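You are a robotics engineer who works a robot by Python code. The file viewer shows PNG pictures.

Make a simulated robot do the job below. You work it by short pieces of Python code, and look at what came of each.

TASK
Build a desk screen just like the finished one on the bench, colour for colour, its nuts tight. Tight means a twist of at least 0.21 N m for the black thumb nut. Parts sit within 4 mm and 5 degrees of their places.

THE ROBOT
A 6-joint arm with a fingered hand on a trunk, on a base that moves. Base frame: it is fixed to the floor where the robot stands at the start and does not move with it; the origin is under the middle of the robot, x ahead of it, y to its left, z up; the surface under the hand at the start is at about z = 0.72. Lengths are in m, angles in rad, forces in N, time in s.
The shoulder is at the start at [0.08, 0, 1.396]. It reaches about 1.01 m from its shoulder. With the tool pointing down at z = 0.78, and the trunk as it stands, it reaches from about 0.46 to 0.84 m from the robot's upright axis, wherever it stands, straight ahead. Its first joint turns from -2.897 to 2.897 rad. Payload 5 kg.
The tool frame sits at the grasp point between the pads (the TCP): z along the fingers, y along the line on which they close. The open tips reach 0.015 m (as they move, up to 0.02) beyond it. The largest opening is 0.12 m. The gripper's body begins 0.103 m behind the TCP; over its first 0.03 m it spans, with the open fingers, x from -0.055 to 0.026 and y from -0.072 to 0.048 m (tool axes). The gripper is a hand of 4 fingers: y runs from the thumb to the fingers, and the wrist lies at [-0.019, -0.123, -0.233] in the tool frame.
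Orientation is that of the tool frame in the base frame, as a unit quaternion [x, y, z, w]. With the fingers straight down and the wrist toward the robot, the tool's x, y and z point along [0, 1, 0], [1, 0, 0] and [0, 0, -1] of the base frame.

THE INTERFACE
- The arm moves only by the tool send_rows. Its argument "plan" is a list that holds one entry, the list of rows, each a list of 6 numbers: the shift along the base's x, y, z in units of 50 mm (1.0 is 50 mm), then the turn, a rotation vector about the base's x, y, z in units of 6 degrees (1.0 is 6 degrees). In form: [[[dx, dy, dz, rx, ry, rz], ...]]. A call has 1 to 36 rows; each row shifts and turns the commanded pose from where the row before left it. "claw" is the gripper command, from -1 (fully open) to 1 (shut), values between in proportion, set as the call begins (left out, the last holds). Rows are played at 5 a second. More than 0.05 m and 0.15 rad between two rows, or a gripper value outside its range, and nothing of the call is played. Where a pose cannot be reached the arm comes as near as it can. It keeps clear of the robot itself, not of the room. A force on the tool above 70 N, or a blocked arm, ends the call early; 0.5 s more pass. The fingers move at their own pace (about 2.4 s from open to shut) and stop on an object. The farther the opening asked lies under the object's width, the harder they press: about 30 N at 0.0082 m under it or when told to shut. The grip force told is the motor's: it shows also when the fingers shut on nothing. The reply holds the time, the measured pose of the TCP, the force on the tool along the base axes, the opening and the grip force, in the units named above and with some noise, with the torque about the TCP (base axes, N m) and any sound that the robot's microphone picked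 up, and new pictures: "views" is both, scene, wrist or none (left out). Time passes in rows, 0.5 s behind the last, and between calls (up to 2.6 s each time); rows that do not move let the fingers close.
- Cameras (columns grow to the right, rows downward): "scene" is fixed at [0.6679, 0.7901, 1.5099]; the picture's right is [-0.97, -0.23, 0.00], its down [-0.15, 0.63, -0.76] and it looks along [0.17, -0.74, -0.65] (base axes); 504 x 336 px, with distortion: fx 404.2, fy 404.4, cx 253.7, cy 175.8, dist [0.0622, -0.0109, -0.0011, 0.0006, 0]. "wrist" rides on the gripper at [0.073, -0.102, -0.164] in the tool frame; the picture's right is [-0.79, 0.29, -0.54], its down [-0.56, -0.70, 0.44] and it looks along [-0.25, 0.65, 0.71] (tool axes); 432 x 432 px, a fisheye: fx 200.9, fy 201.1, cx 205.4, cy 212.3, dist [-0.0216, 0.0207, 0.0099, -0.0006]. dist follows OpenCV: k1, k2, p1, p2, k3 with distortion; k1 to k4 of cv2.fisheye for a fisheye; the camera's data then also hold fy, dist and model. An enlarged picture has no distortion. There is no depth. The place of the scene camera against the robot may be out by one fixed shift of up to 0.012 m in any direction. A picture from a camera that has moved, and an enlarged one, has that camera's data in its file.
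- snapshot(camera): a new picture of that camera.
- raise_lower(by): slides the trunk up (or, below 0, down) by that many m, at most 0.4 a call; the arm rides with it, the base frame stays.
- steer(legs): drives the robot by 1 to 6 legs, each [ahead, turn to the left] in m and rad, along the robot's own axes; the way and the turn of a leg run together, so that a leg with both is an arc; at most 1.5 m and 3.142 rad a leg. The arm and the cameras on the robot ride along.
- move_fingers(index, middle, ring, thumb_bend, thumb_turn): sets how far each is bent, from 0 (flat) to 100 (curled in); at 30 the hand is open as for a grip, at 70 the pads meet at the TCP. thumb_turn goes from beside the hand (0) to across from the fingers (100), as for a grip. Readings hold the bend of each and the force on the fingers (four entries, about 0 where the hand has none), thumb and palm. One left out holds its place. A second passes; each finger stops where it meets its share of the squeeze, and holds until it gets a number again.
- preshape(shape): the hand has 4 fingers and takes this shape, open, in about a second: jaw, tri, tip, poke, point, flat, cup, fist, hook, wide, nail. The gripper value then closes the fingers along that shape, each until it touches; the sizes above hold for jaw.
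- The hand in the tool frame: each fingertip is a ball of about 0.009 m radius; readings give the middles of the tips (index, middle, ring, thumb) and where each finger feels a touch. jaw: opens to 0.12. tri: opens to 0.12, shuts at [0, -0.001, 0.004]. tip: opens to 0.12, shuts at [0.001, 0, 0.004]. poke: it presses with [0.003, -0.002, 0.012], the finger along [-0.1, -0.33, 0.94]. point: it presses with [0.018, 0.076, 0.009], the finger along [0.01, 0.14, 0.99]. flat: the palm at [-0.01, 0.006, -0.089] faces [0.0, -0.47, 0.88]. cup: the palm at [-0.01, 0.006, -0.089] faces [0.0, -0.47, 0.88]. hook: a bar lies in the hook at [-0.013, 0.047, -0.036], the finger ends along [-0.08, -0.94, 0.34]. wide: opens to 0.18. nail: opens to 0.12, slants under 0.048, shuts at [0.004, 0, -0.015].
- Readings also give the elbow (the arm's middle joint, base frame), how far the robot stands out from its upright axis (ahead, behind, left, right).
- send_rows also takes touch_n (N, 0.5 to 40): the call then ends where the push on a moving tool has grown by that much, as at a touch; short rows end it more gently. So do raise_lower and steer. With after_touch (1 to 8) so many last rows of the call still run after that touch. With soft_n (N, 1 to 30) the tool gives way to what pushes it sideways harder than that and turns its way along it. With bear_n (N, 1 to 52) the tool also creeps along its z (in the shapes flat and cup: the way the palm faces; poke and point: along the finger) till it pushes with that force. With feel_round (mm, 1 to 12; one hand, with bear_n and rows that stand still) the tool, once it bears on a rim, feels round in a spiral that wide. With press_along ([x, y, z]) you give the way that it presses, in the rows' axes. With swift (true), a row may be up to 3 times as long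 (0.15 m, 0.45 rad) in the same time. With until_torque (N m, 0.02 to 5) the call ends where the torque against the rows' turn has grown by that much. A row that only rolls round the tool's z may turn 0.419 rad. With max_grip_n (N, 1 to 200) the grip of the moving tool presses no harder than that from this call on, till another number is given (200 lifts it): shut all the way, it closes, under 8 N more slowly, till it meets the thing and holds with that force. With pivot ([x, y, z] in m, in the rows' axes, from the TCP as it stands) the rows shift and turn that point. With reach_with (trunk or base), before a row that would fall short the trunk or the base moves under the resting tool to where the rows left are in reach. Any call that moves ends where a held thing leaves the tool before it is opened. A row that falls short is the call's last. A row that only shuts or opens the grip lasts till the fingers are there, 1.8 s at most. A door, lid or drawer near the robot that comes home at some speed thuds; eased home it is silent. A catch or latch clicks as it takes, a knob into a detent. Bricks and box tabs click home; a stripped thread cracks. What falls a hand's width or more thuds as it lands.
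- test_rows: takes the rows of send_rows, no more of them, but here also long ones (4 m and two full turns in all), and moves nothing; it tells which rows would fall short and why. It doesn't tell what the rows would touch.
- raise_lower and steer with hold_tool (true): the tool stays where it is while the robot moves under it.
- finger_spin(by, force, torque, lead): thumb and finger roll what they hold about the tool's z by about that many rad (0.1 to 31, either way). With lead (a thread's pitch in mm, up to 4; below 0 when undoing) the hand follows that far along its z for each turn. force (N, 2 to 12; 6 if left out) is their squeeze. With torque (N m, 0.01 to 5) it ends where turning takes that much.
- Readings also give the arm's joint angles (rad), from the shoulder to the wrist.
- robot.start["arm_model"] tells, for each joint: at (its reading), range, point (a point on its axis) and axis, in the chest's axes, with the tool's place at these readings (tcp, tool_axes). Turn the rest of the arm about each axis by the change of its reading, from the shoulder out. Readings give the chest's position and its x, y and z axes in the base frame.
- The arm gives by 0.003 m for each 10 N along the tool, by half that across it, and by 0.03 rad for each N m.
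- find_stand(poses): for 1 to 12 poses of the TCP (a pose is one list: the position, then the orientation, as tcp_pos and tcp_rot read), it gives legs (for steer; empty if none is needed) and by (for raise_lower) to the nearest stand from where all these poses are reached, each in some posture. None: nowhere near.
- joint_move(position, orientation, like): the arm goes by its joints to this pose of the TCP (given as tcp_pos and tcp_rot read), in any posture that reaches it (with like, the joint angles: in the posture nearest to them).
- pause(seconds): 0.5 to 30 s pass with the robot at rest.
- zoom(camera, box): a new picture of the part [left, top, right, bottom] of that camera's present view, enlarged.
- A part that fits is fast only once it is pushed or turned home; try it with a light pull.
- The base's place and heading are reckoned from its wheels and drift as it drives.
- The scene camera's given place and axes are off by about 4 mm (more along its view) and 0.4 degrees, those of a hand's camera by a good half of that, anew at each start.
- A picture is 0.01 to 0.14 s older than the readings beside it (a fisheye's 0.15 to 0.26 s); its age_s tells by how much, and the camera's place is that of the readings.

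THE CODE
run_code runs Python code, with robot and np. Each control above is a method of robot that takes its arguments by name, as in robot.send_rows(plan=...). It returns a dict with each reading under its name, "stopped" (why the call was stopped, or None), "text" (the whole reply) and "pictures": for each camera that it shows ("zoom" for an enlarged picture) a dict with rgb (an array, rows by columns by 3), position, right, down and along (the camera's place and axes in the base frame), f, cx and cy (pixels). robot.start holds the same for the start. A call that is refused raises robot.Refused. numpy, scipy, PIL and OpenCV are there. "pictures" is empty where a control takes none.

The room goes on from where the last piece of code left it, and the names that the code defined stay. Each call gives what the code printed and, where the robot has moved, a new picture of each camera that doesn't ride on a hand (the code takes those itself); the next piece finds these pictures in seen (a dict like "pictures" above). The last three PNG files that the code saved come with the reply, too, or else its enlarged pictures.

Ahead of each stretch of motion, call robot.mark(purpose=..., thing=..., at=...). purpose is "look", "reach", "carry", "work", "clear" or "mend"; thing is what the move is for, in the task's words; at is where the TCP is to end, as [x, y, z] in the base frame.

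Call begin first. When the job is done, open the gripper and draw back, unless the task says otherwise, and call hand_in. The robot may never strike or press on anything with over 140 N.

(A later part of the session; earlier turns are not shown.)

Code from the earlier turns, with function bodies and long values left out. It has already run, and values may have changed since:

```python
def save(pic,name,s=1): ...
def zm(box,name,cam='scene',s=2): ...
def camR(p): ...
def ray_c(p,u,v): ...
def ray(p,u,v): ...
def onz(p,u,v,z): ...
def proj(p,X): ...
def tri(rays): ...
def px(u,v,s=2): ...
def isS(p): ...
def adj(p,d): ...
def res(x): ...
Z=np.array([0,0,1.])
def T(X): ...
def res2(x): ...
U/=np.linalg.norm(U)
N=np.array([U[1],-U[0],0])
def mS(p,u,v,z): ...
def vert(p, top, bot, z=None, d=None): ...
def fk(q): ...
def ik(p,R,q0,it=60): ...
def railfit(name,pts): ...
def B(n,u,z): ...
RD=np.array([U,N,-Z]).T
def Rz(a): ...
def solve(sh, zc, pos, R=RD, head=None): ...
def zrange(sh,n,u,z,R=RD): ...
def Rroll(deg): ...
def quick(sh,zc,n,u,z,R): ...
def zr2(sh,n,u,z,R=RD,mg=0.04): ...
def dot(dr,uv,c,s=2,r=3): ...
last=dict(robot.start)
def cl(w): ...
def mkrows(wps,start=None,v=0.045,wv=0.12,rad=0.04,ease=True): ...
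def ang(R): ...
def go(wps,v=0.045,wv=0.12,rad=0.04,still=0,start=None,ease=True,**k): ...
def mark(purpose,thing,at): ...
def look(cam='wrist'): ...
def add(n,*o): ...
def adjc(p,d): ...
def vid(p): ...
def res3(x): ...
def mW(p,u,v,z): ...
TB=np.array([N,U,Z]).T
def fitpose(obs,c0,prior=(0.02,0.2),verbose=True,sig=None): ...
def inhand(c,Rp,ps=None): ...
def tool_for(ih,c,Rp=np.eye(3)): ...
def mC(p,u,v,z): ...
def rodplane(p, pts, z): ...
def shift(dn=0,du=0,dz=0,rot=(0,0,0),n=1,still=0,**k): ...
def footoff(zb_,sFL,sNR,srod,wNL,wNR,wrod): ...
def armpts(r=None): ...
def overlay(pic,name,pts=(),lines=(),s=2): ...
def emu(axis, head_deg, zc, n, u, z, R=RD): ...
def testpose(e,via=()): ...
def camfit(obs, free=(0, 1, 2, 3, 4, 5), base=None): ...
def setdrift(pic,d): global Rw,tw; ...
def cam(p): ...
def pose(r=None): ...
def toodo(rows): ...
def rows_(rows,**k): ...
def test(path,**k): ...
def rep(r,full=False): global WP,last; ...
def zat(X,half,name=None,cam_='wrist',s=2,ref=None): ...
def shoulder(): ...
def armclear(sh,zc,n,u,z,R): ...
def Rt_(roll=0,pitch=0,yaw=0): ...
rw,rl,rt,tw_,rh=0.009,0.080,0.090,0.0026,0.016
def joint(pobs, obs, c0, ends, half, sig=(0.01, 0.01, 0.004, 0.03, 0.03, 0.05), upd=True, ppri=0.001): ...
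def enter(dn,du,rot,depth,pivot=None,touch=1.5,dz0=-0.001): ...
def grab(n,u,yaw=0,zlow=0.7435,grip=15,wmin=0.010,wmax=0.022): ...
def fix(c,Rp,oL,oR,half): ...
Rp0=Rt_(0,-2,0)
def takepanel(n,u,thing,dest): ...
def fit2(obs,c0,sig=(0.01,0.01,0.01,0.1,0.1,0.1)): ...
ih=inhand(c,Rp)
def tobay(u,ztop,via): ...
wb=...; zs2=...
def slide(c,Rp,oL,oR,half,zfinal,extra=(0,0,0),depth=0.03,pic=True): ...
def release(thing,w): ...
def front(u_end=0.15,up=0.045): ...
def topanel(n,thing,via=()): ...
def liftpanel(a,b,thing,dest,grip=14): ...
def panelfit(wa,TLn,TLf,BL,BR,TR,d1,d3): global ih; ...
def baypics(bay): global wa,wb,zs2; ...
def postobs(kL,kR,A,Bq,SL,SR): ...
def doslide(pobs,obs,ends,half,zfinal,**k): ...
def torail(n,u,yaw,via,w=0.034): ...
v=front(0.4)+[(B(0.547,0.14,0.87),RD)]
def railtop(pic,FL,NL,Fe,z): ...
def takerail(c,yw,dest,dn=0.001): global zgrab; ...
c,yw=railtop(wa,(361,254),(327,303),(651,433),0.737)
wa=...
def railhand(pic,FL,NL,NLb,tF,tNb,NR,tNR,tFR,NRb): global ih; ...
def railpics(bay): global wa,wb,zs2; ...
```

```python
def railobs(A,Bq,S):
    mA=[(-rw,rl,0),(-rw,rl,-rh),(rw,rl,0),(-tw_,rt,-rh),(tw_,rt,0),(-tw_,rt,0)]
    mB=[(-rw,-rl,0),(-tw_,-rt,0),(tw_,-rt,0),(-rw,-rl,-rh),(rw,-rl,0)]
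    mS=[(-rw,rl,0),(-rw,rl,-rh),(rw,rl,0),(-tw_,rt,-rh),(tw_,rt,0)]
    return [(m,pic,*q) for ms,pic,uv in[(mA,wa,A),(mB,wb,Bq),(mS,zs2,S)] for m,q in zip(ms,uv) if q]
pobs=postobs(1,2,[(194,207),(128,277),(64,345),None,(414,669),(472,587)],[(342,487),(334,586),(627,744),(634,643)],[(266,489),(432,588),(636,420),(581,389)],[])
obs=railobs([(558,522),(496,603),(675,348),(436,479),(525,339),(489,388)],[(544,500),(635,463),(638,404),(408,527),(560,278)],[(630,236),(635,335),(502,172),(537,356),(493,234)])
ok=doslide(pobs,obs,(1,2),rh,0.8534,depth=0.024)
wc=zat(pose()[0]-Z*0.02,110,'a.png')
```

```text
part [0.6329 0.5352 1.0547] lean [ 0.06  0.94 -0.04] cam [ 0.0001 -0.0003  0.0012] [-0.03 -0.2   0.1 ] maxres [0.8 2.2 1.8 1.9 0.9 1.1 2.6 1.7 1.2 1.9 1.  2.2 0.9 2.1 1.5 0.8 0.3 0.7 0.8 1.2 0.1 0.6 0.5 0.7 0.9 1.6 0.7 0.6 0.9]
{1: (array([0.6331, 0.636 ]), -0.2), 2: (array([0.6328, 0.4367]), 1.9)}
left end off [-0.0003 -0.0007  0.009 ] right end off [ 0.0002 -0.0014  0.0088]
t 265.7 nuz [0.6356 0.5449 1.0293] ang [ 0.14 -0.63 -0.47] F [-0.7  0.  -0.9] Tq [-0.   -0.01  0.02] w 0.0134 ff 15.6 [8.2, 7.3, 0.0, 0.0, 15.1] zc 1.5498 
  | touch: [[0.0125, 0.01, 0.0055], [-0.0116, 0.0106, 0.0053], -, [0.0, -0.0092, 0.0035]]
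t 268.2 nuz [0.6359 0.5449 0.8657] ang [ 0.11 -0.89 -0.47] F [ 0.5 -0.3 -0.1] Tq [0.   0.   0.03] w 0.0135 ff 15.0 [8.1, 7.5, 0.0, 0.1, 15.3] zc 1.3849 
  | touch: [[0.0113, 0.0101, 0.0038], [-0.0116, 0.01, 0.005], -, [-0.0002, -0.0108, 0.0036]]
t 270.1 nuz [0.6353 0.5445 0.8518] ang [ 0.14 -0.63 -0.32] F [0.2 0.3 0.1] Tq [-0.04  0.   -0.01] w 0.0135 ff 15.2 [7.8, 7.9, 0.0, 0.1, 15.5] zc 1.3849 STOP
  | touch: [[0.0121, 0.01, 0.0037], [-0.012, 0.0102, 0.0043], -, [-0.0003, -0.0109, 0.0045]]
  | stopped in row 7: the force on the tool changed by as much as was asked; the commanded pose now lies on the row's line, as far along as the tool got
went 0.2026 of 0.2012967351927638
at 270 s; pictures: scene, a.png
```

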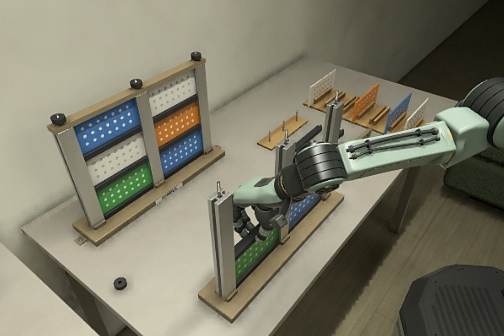

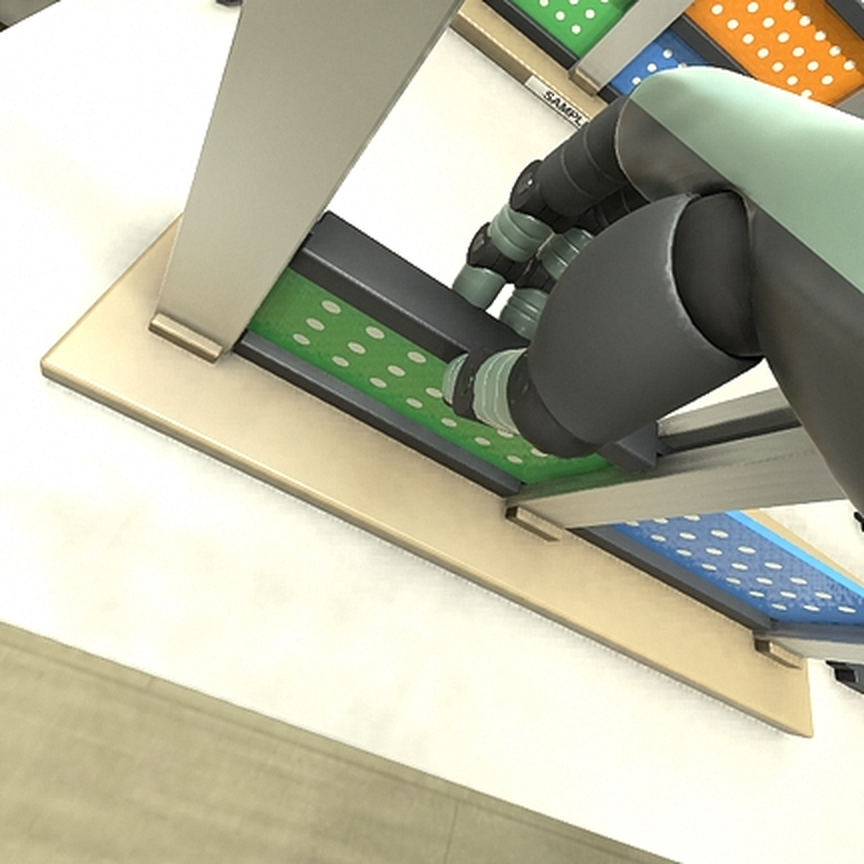

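```python
release('rail',0.032)
v=front(0.16,up=0.035)
if torail(0.632,0.064,0,v[:-1]+[(B(0.547,0.14,0.88),RD)],w=0.030):
    wa=zat(B(0.645,0.08,0.737),90,'a.png')
zs=zat(B(0.6335,0.536,0.82),45,'b.png','scene')
```

```text
t 271.8 nuz [0.6336 0.5451 0.8522] ang [ 0.14 -0.63 -0.32] F [ 0.2  0.8 -0.8] Tq [ 0.01 -0.    0.01] w 0.0303 ff 0.1 [0.0, 0.0, 0.0, 0.1, 0.2] zc 1.3849 
  | mean F nuz [0.35 0.29 0.09]
t 276.0 nuz [0.6347 0.0638 0.7662] ang [ 0.11 -0.89 -0.06] F [0.2 0.1 0.9] Tq [-0.01 -0.   -0.04] w 0.0291 ff 0.1 [0.0, 0.0, 0.1, 0.0, 0.0] zc 1.3849 
  | mean F nuz [ 0.39 -0.02 -0.07]
at 276 s; pictures: scene, a.png, b.png
```

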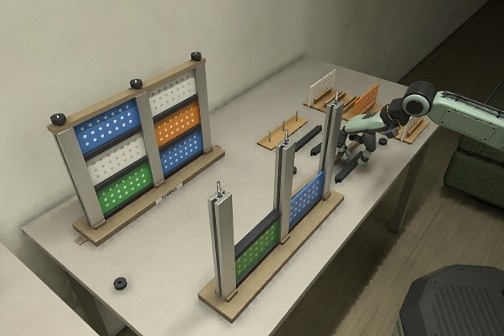

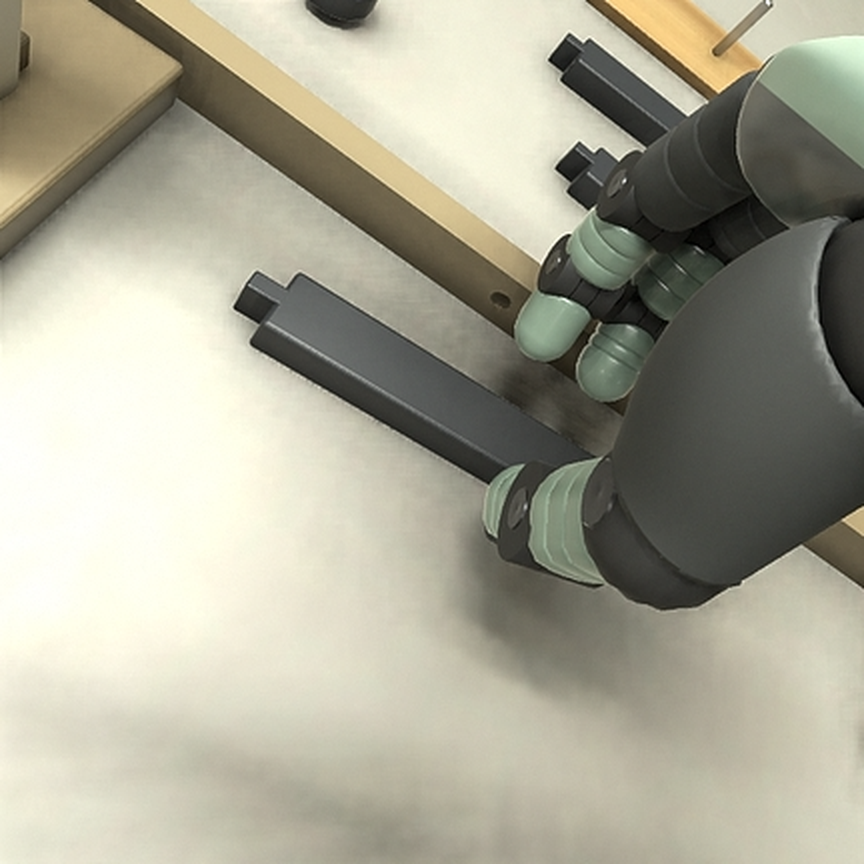

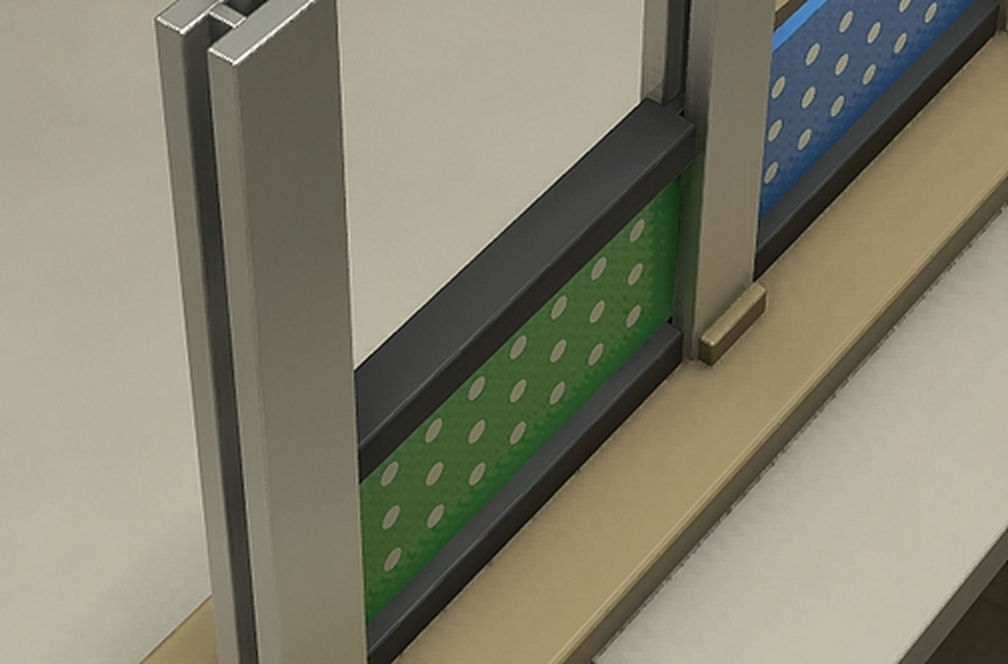

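```python
c,yw=railtop(wa,(299,271),(265,322),(594,456),0.737)
print('bar near top',mC(wa,300,137,0.747),mC(wa,500,300,0.734))
if takerail(c,yw,B(0.634,0.34,0.853),dn=-0.0005):
    wa=zat(pose()[0]+U*0.01,100,'a.png')
    zs=zat(B(0.6335,0.50,0.845),16,None,'scene')
    def boxlines(c,hn_,hu_,h,col,Rp=np.eye(3)):
        L=[]
        for m in[(hn_,0),(-hn_,0),(-hn_,-h)]:
            L.append((TB@(np.array(c)+Rp@[m[0],hu_,m[1]]),TB@(np.array(c)+Rp@[m[0],-hu_,m[1]]),col))
        return L
    overlay(zs,'b.png',[],boxlines((0.6335,0.536,0.8534),rw,rl,rh,'red'))
```

```text
rail [0.6359 0.0594 0.737 ] yaw -0.09 width 0.0186
bar near top [0.6773 0.1613 0.747 ] [0.6783 0.0829 0.734 ]
t 276.9 nuz [0.6345 0.0641 0.7486] ang [ 0.18 -1.2  -0.22] F [-1.1  0.6  4.8] Tq [-0.06 -0.23  0.03] w 0.0291 ff 0.1 [0.1, 5.2, 0.0, 0.0, 0.0] zc 1.3862 
  | touch: [-, [-0.0117, 0.0431, 0.003], -, -]
t 277.8 nuz [0.6344 0.0641 0.7486] ang [ 0.03 -1.65 -0.22] F [0.  0.  0.8] Tq [ 0.01 -0.04 -0.01] w 0.0291 ff 0.0 [0.0, 0.8, 0.0, 0.0, 0.1] zc 1.386 STOP
  | touch: [-, [-0.0111, 0.0435, 0.0033], -, -]
  | stopped in row 2: the force on the tool changed by as much as was asked; the commanded pose now lies on the row's line, as far along as the tool got
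t 279.4 nuz [0.6354 0.0665 0.749 ] ang [ 0.05 -0.98 -0.22] F [0.6 0.3 2.5] Tq [ 0.    0.   -0.03] w 0.0026 ff 12.1 [4.5, 4.2, 0.0, 0.0, 7.5] zc 1.386 
  | touch: [[0.0147, 0.0075, 0.0141], [-0.0068, 0.0087, 0.0139], -, [-0.0058, -0.0118, 0.0135]]
at 279 s; pictures: scene
```

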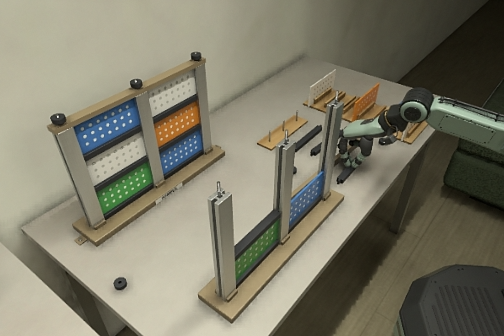

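```python
print(last['fingertips'],last['bend'])
wa=zat(B(0.645,0.08,0.737),90,'a.png')
zs=zat(B(0.655,0.06,0.745),22,'b.png','scene')
```

```text
[[0.0109, 0.0074, 0.0043], [-0.0115, 0.0117, 0.0055], [-0.0329, -0.0065, -0.0729], [0.0003, -0.0103, 0.0031]] [70.0, 68.0, 99.0, 69.0, 100.0]
at 279 s; pictures: a.png, b.png
```

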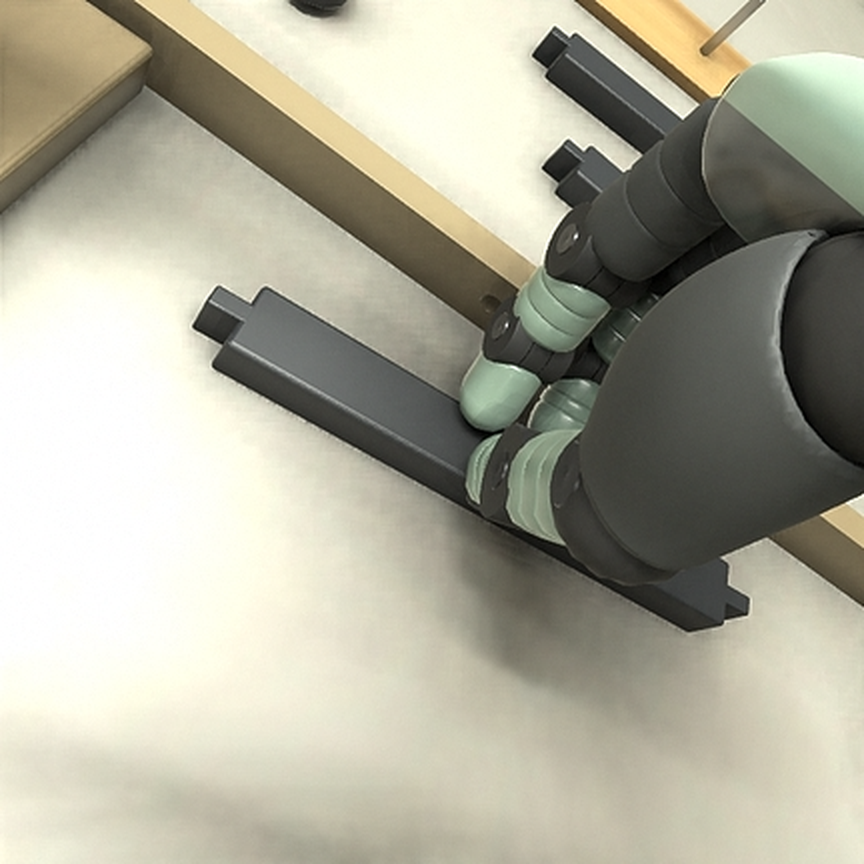

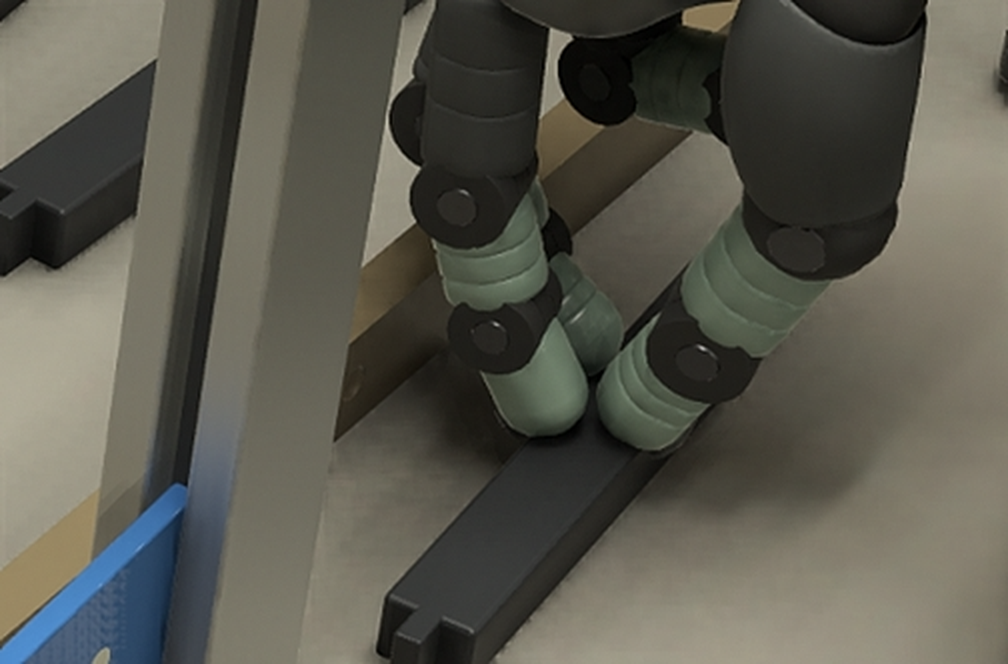

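```python
p,R=pose()
mark('mend','rail',p-N*0.025-Z*0.012)
r=shift(-0.025,0,0,n=4)
r=rows_([[0]*6]*3,claw=cl(0.034))
wa=zat(B(0.615,0.08,0.737),90,'a.png')
```

```text
t 280.6 nuz [0.6073 0.0632 0.7492] ang [ 0.15 -1.05 -0.16] F [-0.1 -0.4  3.3] Tq [-0.03 -0.03  0.03] w 0.0021 ff 15.4 [3.6, 9.9, 0.1, 0.1, 12.2] zc 1.386 
  | touch: [[0.0159, 0.0047, 0.0136], [-0.0153, 0.0106, 0.0142], -, [-0.0079, -0.0112, 0.013]]
t 282.1 nuz [0.6108 0.0635 0.7481] ang [ 0.17 -0.79 -0.16] F [ 1.1 -0.5  0.7] Tq [0.   0.   0.02] w 0.0353 ff 0.0 [0.1, 0.1, 0.1, 0.0, 0.0] zc 1.385 
  | mean F nuz [-0.02  0.18  0.93]
at 282 s; pictures: scene, a.png
```

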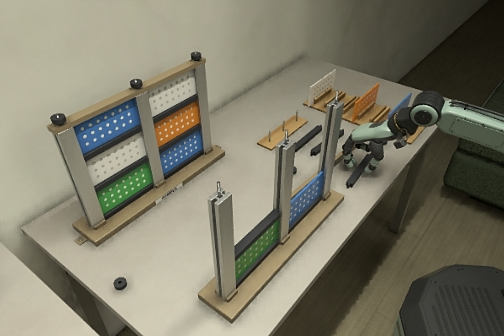

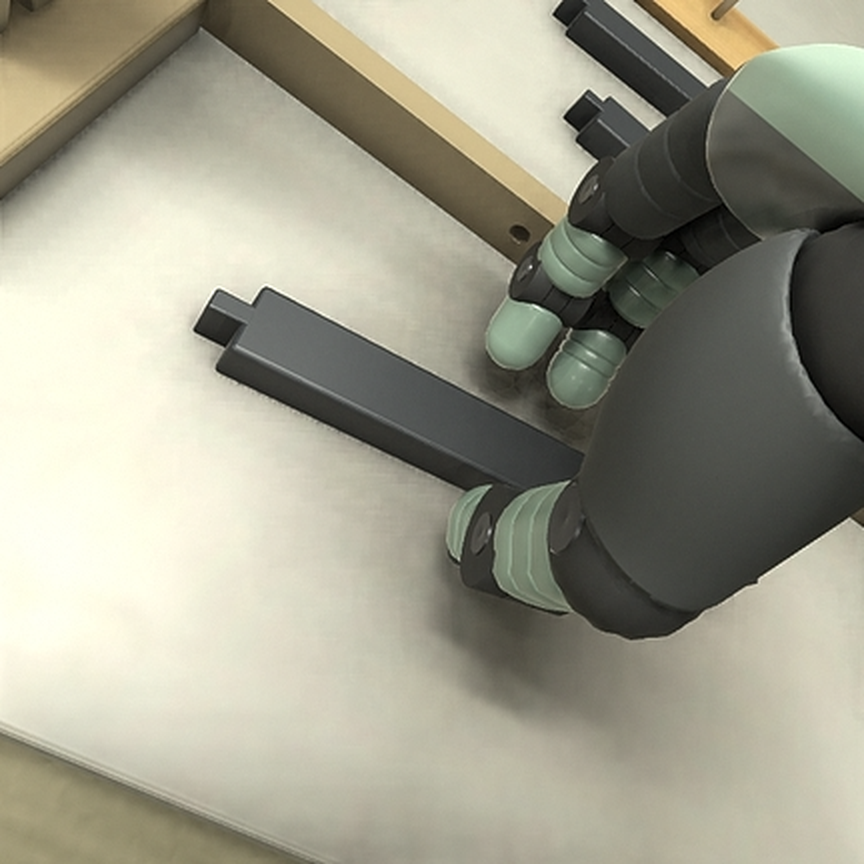

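```python
c,yw=railtop(wa,(266,286),(231,343),(583,455),0.737)
mark('reach','rail',B(c[0],c[1],0.737))
if takerail(c,yw,B(0.634,0.34,0.853)):
    wa=zat(pose()[0]+U*0.01,100,'a.png')
    zs=zat(B(0.6335,0.50,0.845),16,None,'scene')
    def boxlines(c,hn_,hu_,h,col,Rp=np.eye(3)):
        return [(TB@(np.array(c)+Rp@[m[0],hu_,m[1]]),TB@(np.array(c)+Rp@[m[0],-hu_,m[1]]),col) for m in[(hn_,0),(-hn_,0),(-hn_,-h)]]
    overlay(zs,'b.png',[],boxlines((0.6335,0.536,0.8534),rw,rl,rh,'red'))
```

```text
rail [0.6056 0.0582 0.737 ] yaw 4.68 width 0.018
t 282.9 nuz [0.6034 0.0629 0.7445] ang [ 0.11 -0.89  4.39] F [-0.1 -0.2 -0.2] Tq [ 0.04 -0.    0.  ] w 0.0353 ff 0.1 [0.1, 0.0, 0.0, 0.1, 0.1] zc 1.385 
t 284.5 nuz [0.603  0.0622 0.7357] ang [ 0.11 -0.89  4.39] F [ 0.4 -0.4  0.7] Tq [ 0.02 -0.02 -0.04] w 0.0356 ff 0.0 [0.0, 0.0, 0.0, 0.0, 0.2] zc 1.385 STOP
  | stopped in row 6: the force on the tool changed by as much as was asked; the commanded pose now lies on the row's line, as far along as the tool got
t 286.4 nuz [0.603  0.0624 0.7358] ang [ 0.11 -0.89  4.39] F [-0.1 -0.5 -0.2] Tq [-0.01 -0.02  0.01] w 0.0167 ff 14.6 [6.8, 5.6, 0.1, 0.0, 12.6] zc 1.385 
  | touch: [[0.0108, 0.0086, 0.0033], [-0.0117, 0.009, 0.0044], -, [0.0004, -0.0109, 0.0035]]
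t 287.5 nuz [0.6034 0.0632 0.7863] ang [ 0.11 -0.89  4.39] F [-0.5 -0.2  0. ] Tq [-0.01  0.    0.03] w 0.0164 ff 15.0 [6.8, 5.8, 0.0, 0.0, 12.6] zc 1.385 
  | touch: [[0.01, 0.0095, 0.0037], [-0.0106, 0.0084, 0.0036], -, [0.0005, -0.0113, 0.0034]]
t 290.1 nuz [0.6032 0.0638 0.9508] ang [ 0.11 -0.89  4.39] F [-0.3  0.2 -1.4] Tq [-0.01 -0.    0.01] w 0.0164 ff 15.1 [6.9, 5.9, 0.1, 0.0, 12.6] zc 1.55 
  | touch: [[0.0098, 0.0096, 0.0041], [-0.0109, 0.0091, 0.0037], -, [-0.0004, -0.0105, 0.0031]]
t 290.6 nuz [0.6032 0.0637 0.951 ] ang [ 0.11 -0.89  4.39] F [ 0.3 -0.9 -0.7] Tq [-0.02  0.   -0.03] w 0.0164 ff 14.7 [6.8, 5.8, 0.0, 0.0, 12.6] zc 1.55 
  | mean F nuz [-0.24  0.02 -0.91]
  | touch: [[0.0105, 0.0095, 0.0044], [-0.0114, 0.0094, 0.0032], -, [0.0002, -0.0113, 0.0033]]
at 291 s; pictures: scene, a.png, b.png
```

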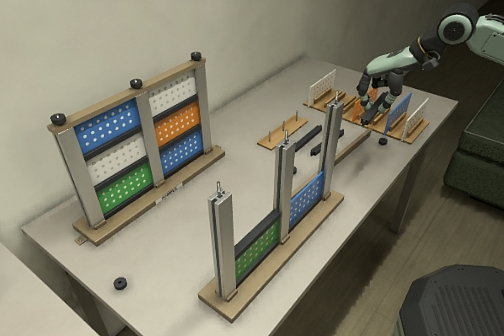

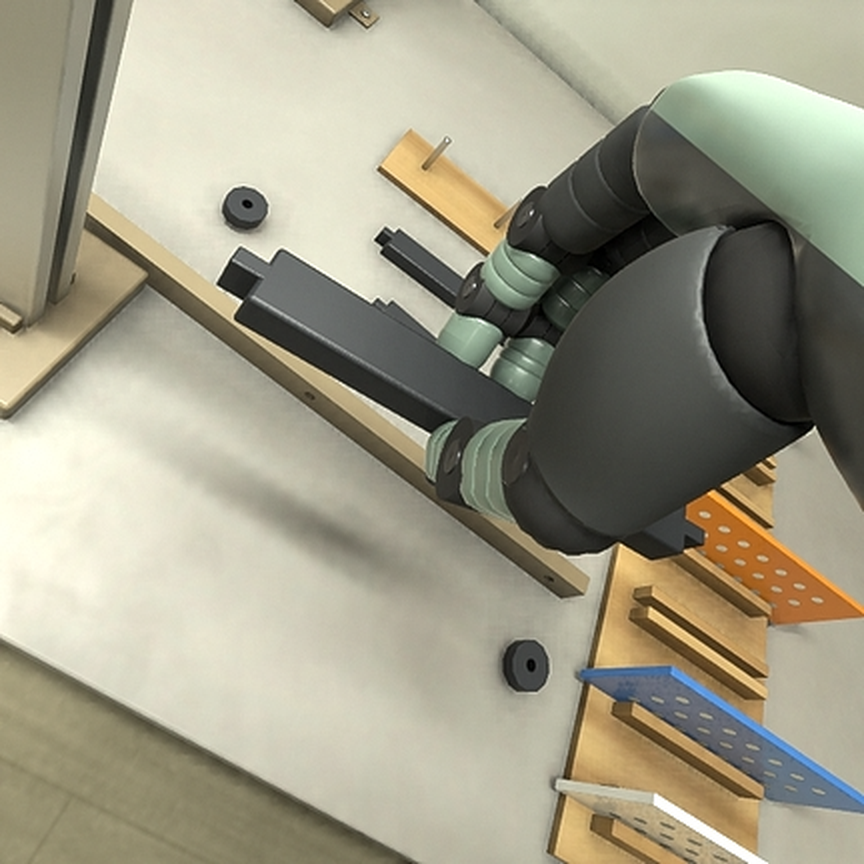

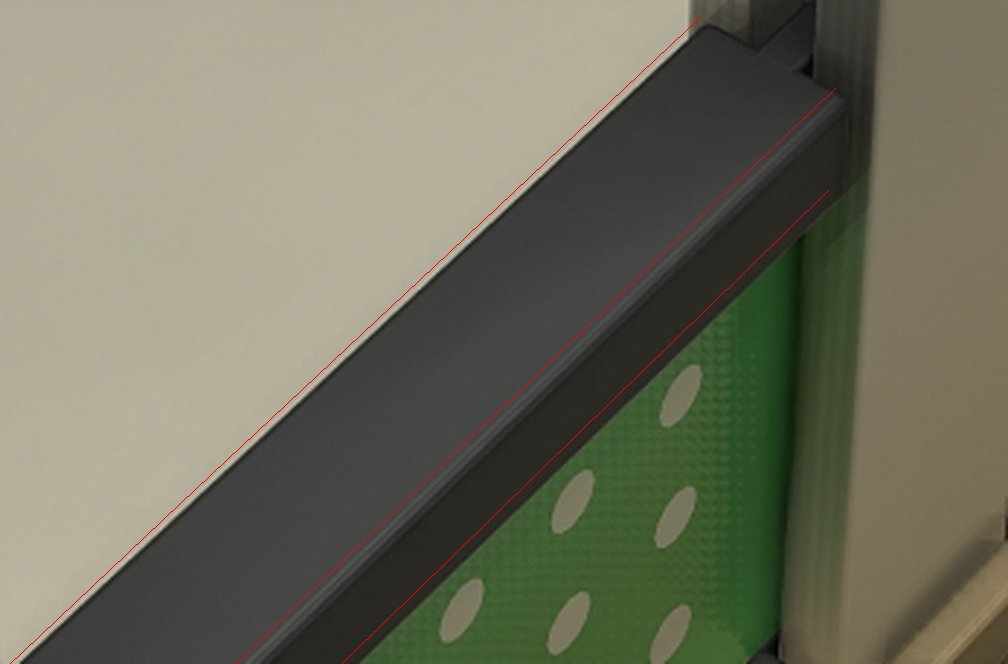

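```python
railhand(wa,(279,248),(248,298),(233,318),(240,245),(216,283),(683,552),(703,545),(705,531),(651,561))
if tobay(0.3362,1.0535,[(0.605,0.095)]): railpics('R')
```

```text
centre [0.6015 0.057  0.9518] lean [-0.71 -0.36  5.18] scene shift [0. 0. 0.] res [1.3 1.9 0.7 1.2 1.1 0.3 1.4 0.6 1.8]
[0.6361 0.3427 1.0528] [ 0.7966 -0.5588 -0.7977]
t 293.8 nuz [0.6353 0.3424 1.0536] ang [ 0.81 -0.65 -0.47] F [0.  0.  0.1] Tq [ 0.01  0.03 -0.04] w 0.0164 ff 14.9 [6.7, 5.9, 0.0, 0.0, 12.5] zc 1.55 
  | mean F nuz [ 0.04 -0.15 -0.48]
  | touch: [[0.0103, 0.0085, 0.0039], [-0.0107, 0.0091, 0.004], -, [0.0001, -0.0108, 0.0023]]
at 294 s; pictures: scene, a.png, b.png, c.png
```

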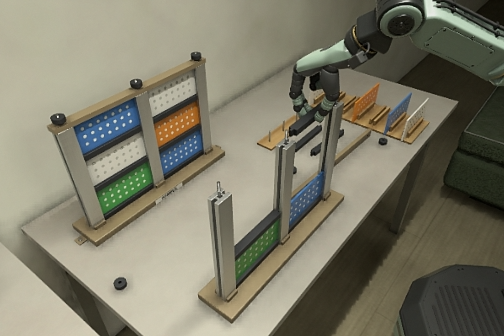

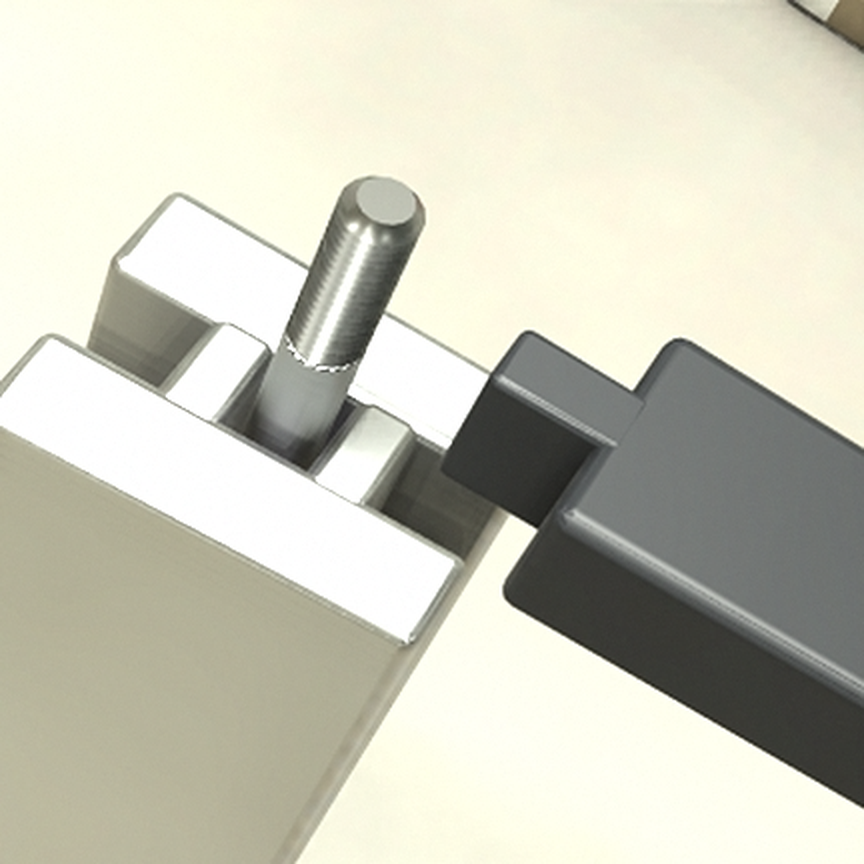

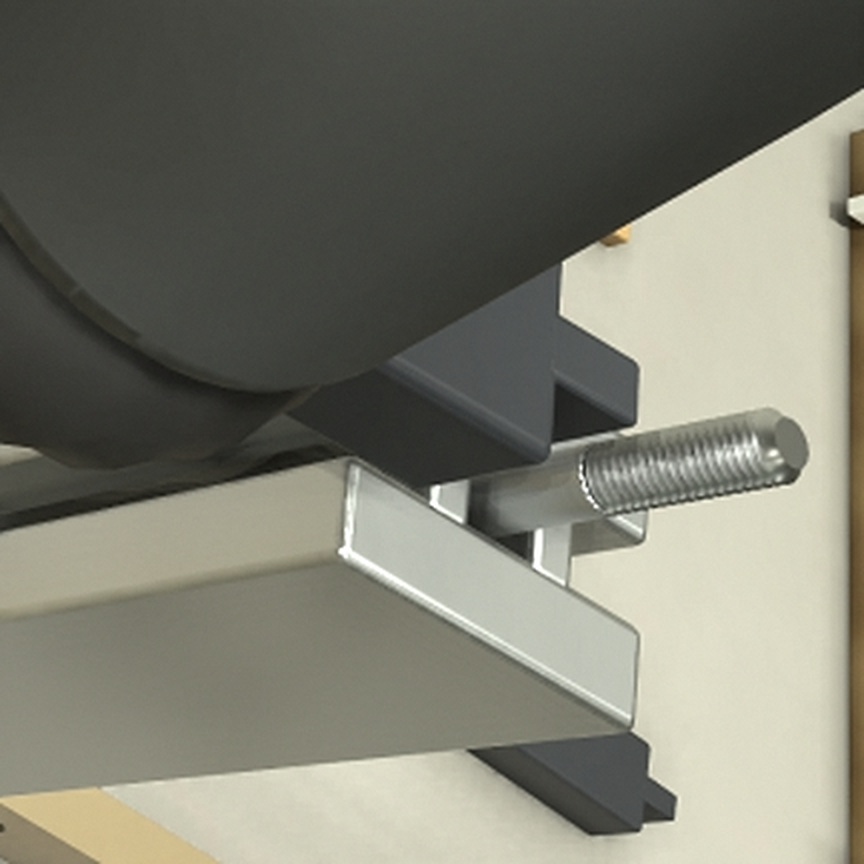

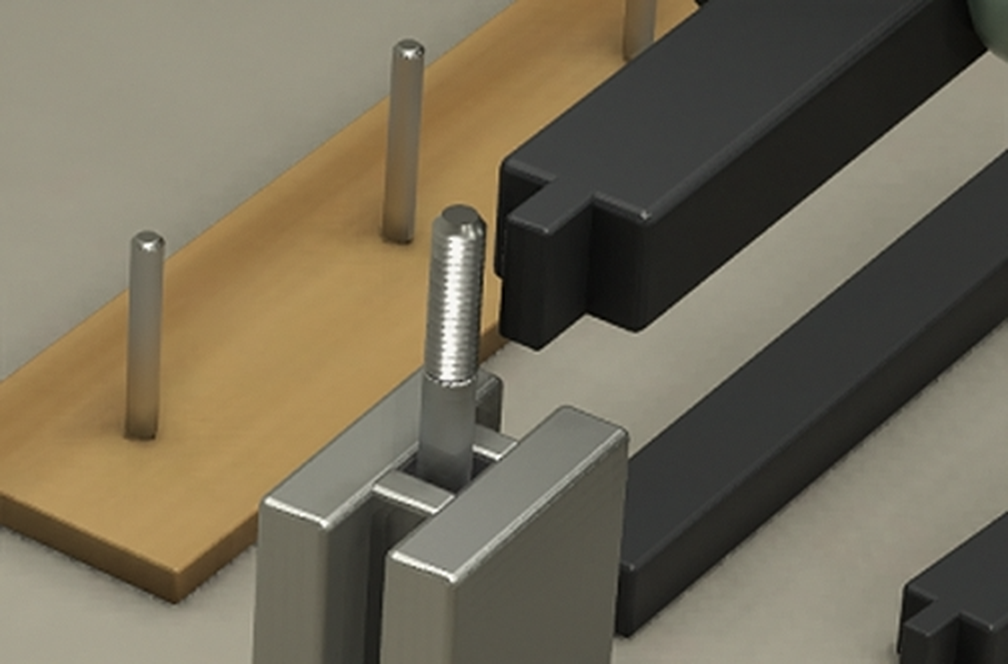

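```python
pobs=postobs(2,3,[(177,191),(112,262),(48,332),None,(409,648),(465,565)],[(348,458),(338,556),(633,732),(640,632)],[(260,500),(454,587),(630,432),(563,405)],[])
obs=railobs([(562,515),(501,596),(679,336),(440,468),(528,328),(491,378)],[(548,457),(637,425),(640,365),(411,486),None],[(649,218),(640,332),(500,161),(537,351),(507,216)])
ok=doslide(pobs,obs,(2,3),rh,0.853,depth=0.024)
wc=zat(pose()[0]-Z*0.02,110,'a.png')
```

```text
part [0.6343 0.3344 1.0545] lean [0.57 0.48 0.83] cam [-0.0001 -0.0018  0.0012] [0.   0.08 0.14] maxres [1.3 1.6 1.2 1.9 1.  1.  1.1 1.  0.8 1.6 2.  1.5 2.9 1.8 0.4 0.8 0.2 0.3 0.7 0.4 0.6 0.4 0.8 0.7 1.  1.2 0.4 1. ]
{2: (array([0.6333, 0.4365]), 1.2), 3: (array([0.6335, 0.2363]), -0.5)}
left end off [-0.0007 -0.002   0.0095] right end off [ 0.0018 -0.0017  0.0078]
t 296.3 nuz [0.6353 0.346  1.0268] ang [ 0.31 -1.01 -1.4 ] F [ 0.3  0.3 -1.1] Tq [-0.   -0.01  0.06] w 0.0146 ff 14.9 [6.9, 6.4, 0.0, 0.0, 13.2] zc 1.55 
  | touch: [[0.0122, 0.0088, 0.0056], [-0.0112, 0.0102, 0.0036], -, [0.0002, -0.0111, 0.0031]]
t 298.8 nuz [0.6362 0.3449 0.8649] ang [ 0.31 -1.01 -1.3 ] F [ 0.4 -0.7 -0.3] Tq [ 0.01 -0.02  0.  ] w 0.0156 ff 15.0 [7.0, 6.1, 0.1, 0.1, 13.0] zc 1.3878 
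  | touch: [[0.0111, 0.0088, 0.005], [-0.0111, 0.0106, 0.004], -, [0.0009, -0.0105, 0.0031]]
t 300.8 nuz [0.6353 0.3461 0.8498] ang [ 0.31 -1.01 -1.3 ] F [0.3 0.3 0.1] Tq [ 0.01 -0.03  0.05] w 0.0164 ff 15.3 [7.1, 6.1, 0.1, 0.1, 13.5] zc 1.3877 STOP
  | touch: [[0.0113, 0.0087, 0.0051], [-0.011, 0.0098, 0.0034], -, [0.001, -0.0112, 0.0031]]
  | stopped in row 7: the force on the tool changed by as much as was asked; the commanded pose now lies on the row's line, as far along as the tool got
went 0.20379999999999987 of 0.20146831040913593
at 301 s; pictures: scene, a.png
```

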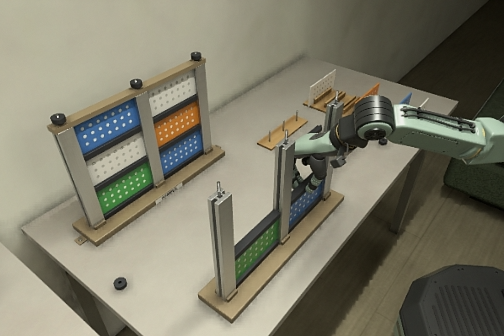

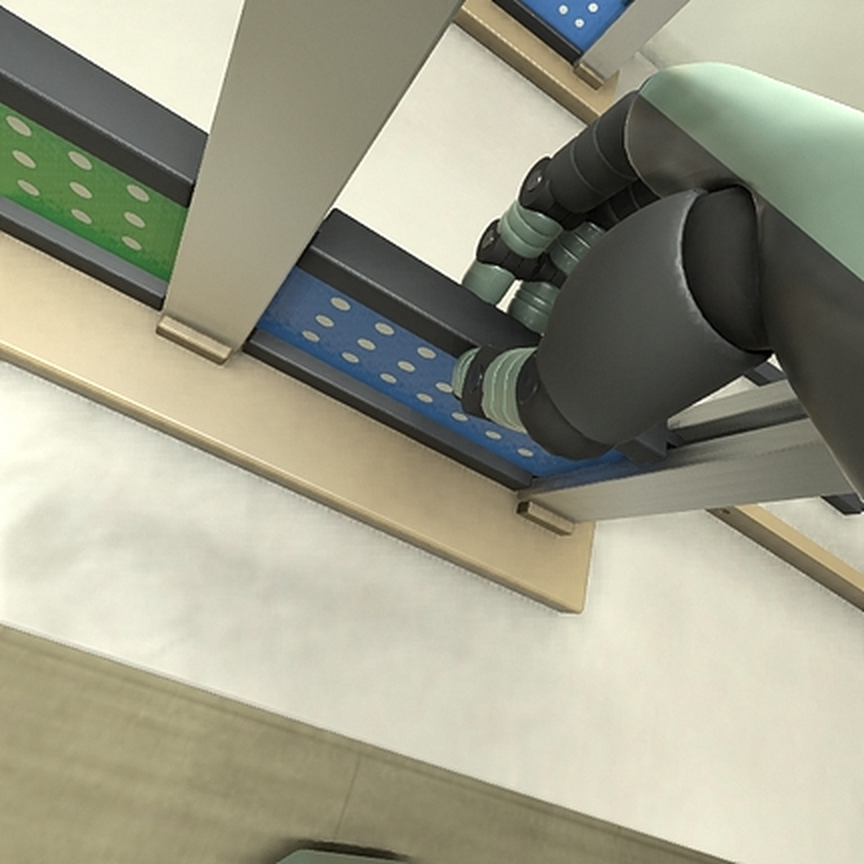

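```python
release('rail',0.032)
p,R=pose();t=T(p);dz=last['chest position'][2]-1.24
path=[(p+Z*0.035,R),(B(0.545,t[1]-0.005,0.91),RD),(B(0.545,0.15,0.93),RD),(B(0.931,-0.251,0.84+dz),Rp0)]
if test(path,rad=0.035):
    mark('reach','white panel',B(0.931,-0.251,0.792))
    r=go(path[:2],rad=0.03) if False else None
    r=go(path,rad=0.035,claw=cl(0.028))
    r=rep(robot.raise_lower(by=-float(dz)))
    r=rep(robot.pause(seconds=0.5))
    wa=zat(B(0.931,-0.23,0.80),90,'a.png')
    zs=zat(B(0.6335,0.31,0.845),14,None,'scene')
    overlay(zs,'b.png',[],boxlines((0.6335,0.336,0.8525),rw,rl,rh,'red'))
```

```text
t 302.5 nuz [0.6353 0.3462 0.8495] ang [ 0.31 -1.01 -1.55] F [0.8 0.4 0.7] Tq [0.03 0.   0.  ] w 0.0305 ff 0.2 [0.0, 0.0, 0.0, 0.0, 0.0] zc 1.3878 
  | mean F nuz [ 0.29 -0.2   0.33]
t 307.8 nuz [ 0.9321 -0.251   0.9872] ang [-0.31 -1.98  0.19] F [-0.1 -0.4  0. ] Tq [ 0.01 -0.02 -0.01] w 0.0279 ff 0.1 [0.1, 0.1, 0.1, 0.0, 0.0] zc 1.3878 
t 310.1 nuz [ 0.9323 -0.2521  0.8397] ang [-0.31 -1.98  0.19] F [ 0.6 -1.   0. ] Tq [ 0.03  0.03 -0.03] w 0.0279 ff 0.0 [0.1, 0.0, 0.0, 0.1, 0.0] zc 1.2395 
t 310.6 nuz [ 0.9315 -0.2512  0.8388] ang [-0.25 -1.88  0.26] F [-0.1  0.3  0.4] Tq [ 0.   -0.01 -0.05] w 0.0279 ff 0.1 [0.0, 0.0, 0.1, 0.0, 0.0] zc 1.2394 
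  | mean F nuz [0.01 0.   0.16]
at 311 s; pictures: scene, a.png, b.png
```

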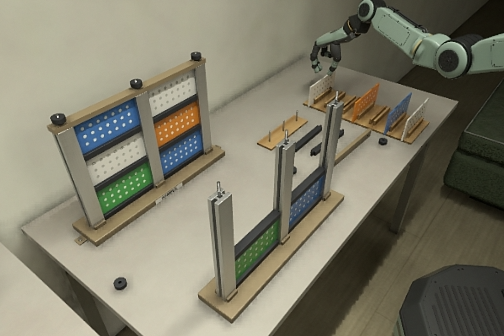

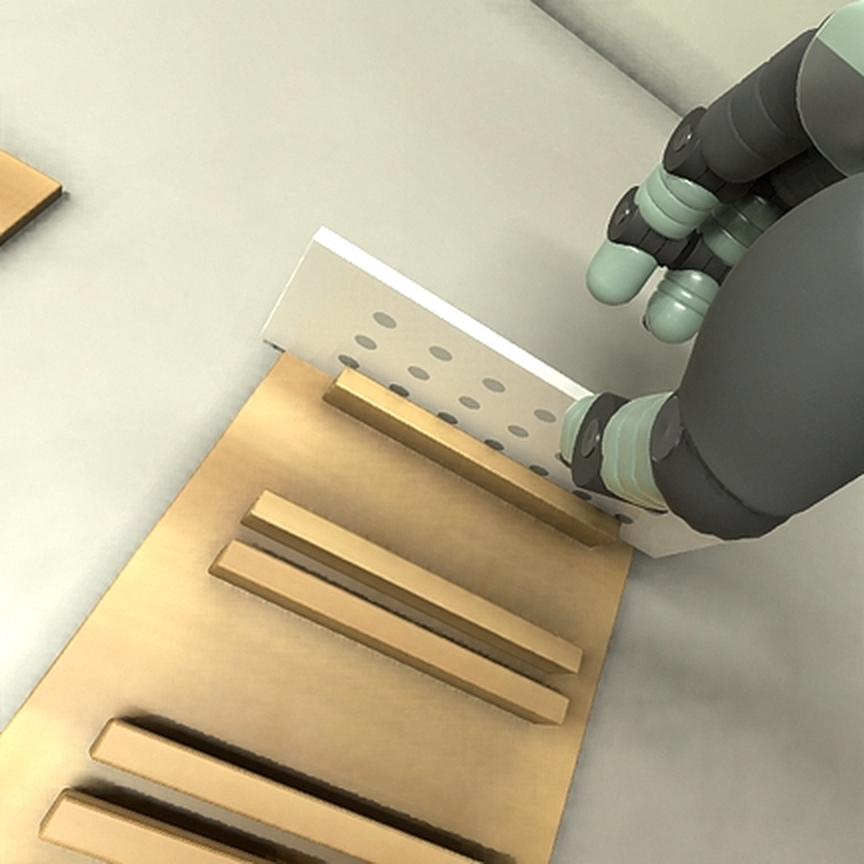

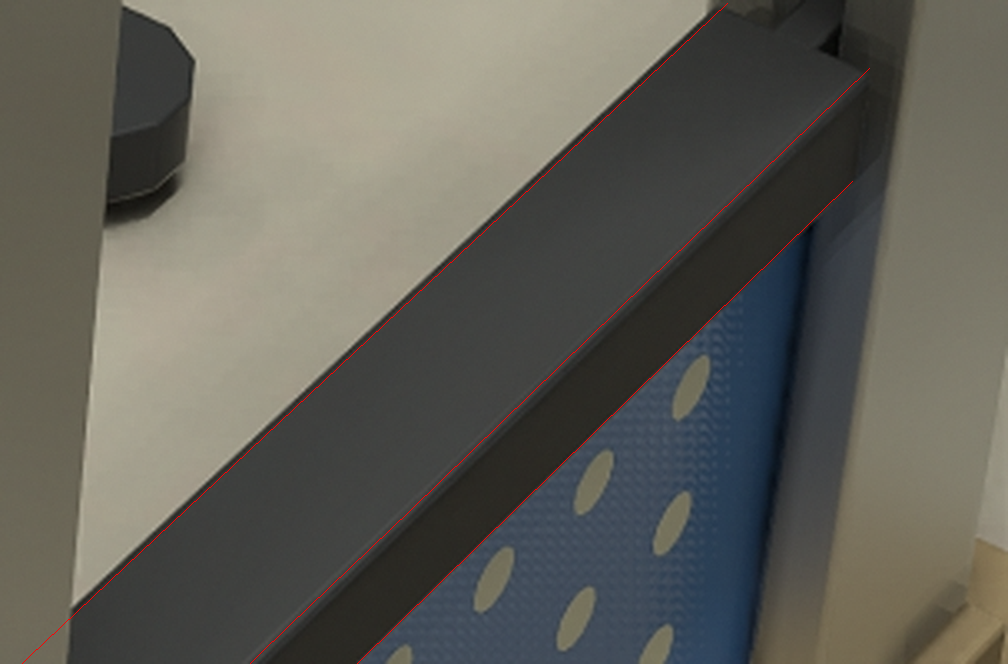

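```python
a=mC(wa,318,231,0.8092);e=mC(wa,585,393,0.8092);print(a,e)
b=np.array([e[0],a[1]-0.1775,a[2]])
if liftpanel(a,b,'white panel',B(0.634,0.536,0.915)):
    wa=zat(pose()[0]-Z*0.02,110,'a.png')
```

```text
[ 0.93   -0.1635  0.8092] [ 0.9309 -0.2554  0.8092]
t 311.7 nuz [ 0.9317 -0.2538  0.793 ] ang [-0.25 -1.88  0.26] F [-0.4  0.1  0.1] Tq [0.03 0.01 0.05] w 0.0279 ff 0.0 [0.0, 0.0, 0.1, 0.0, 0.1] zc 1.2394 
t 313.8 nuz [ 0.9317 -0.2539  0.7926] ang [-0.41 -1.92  0.26] F [-0.  -1.6 -0.4] Tq [-0.   -0.02  0.  ] w 0.0016 ff 12.2 [5.6, 5.3, 0.0, 0.1, 10.8] zc 1.2394 
  | mean F nuz [ 0.07 -0.04  0.12]
  | touch: [[0.0124, 0.0001, 0.0037], [-0.011, -0.0002, 0.0041], -, [-0.0002, -0.0052, 0.0022]]
[[0.0119, 0.0071, 0.0047], [-0.0117, 0.0069, 0.0037], [-0.0337, -0.007, -0.0736], [0.0007, -0.0123, 0.0029]]
t 314.8 nuz [ 0.9317 -0.2525  0.8325] ang [-0.41 -1.92  0.35] F [ 0.5 -0.1 -1.1] Tq [ 0.    0.   -0.03] w 0.0016 ff 12.0 [5.5, 5.4, 0.0, 0.0, 10.8] zc 1.2394 
  | touch: [[0.0118, 0.0004, 0.0036], [-0.011, -0.0006, 0.0037], -, [-0.0003, -0.0055, 0.0028]]
t 319.7 nuz [ 0.932  -0.2523  1.1422] ang [-0.35 -1.82  0.35] F [-0.4 -0.6 -0.6] Tq [-0.02 -0.02 -0.01] w 0.0012 ff 12.1 [4.7, 5.3, 0.1, 0.1, 10.0] zc 1.5492 
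  | touch: [[0.011, 0.001, 0.0041], [-0.0105, 0.0002, 0.0041], -, [0.0001, -0.0039, 0.0029]]
t 320.2 nuz [ 0.9317 -0.2526  1.1424] ang [-0.25 -1.88  0.26] F [-0.7  0.6 -0.8] Tq [ 0.01 -0.   -0.05] w 0.0012 ff 11.8 [4.5, 5.2, 0.0, 0.1, 9.7] zc 1.5492 
  | mean F nuz [ 0.22  0.43 -0.84]
  | touch: [[0.0108, 0.0009, 0.0042], [-0.0112, 0.0002, 0.0046], -, [0.0005, -0.0035, 0.0022]]
at 320 s; pictures: scene, a.png
```

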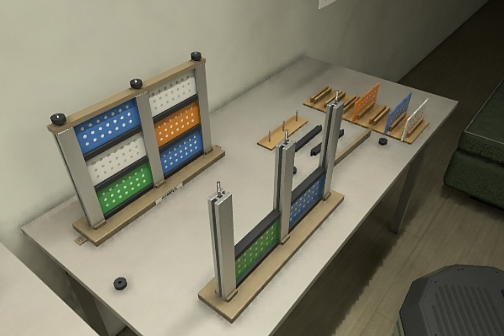

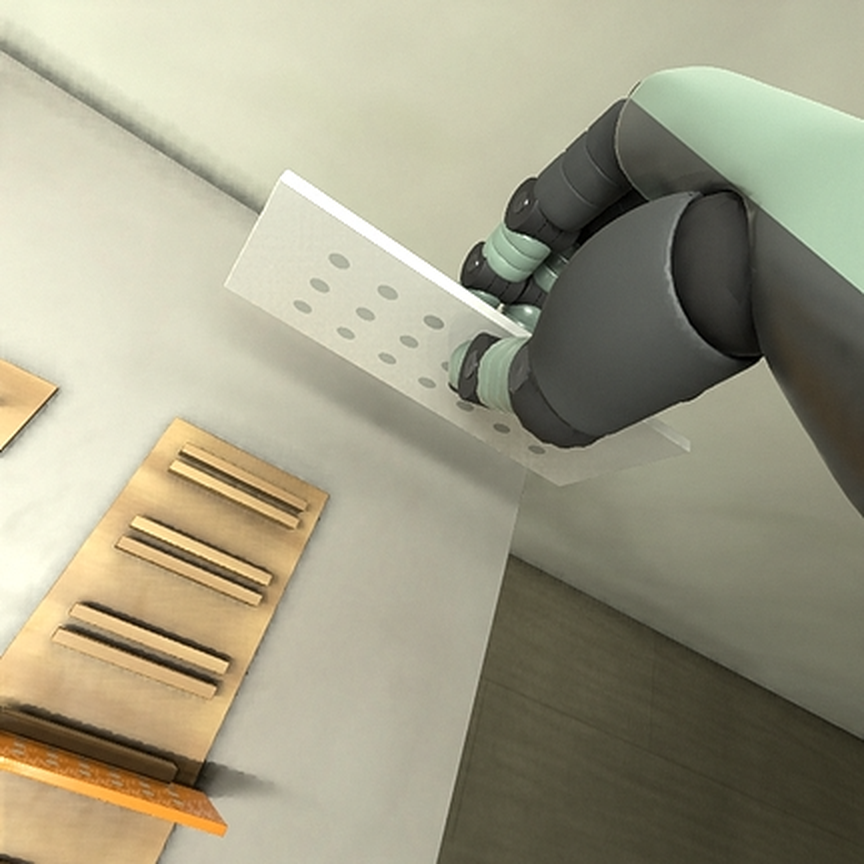

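```python
panelfit(wa,(280,179),(287,170),(224,286),(559,486),(690,451),(339,261),(302,307))
if tobay(0.5362,1.117,[(0.77,0.15)]): baypics('L')
```

```text
centre [ 0.9286 -0.2518  1.1584] lean [-0.6   1.16 -0.6 ] scene shift [0. 0. 0.] res [0.1 0.4 0.7 0.3 0.3 0.5 0.6]
[0.6373 0.5356 1.101 ] [ 0.3531 -3.0438  0.8445]
t 325.9 nuz [0.6363 0.5364 1.101 ] ang [ 0.44 -3.14  0.67] F [-0.3  0.5 -1.2] Tq [ 0.03 -0.01 -0.03] w 0.0008 ff 11.9 [4.5, 5.2, 0.1, 0.0, 9.7] zc 1.5481 
  | mean F nuz [ 0.2   0.07 -0.83]
  | touch: [[0.0106, 0.0009, 0.0043], [-0.0104, 0.0014, 0.0041], -, [0.0001, -0.0042, 0.0044]]
at 326 s; pictures: scene, a.png, b.png, c.png
```

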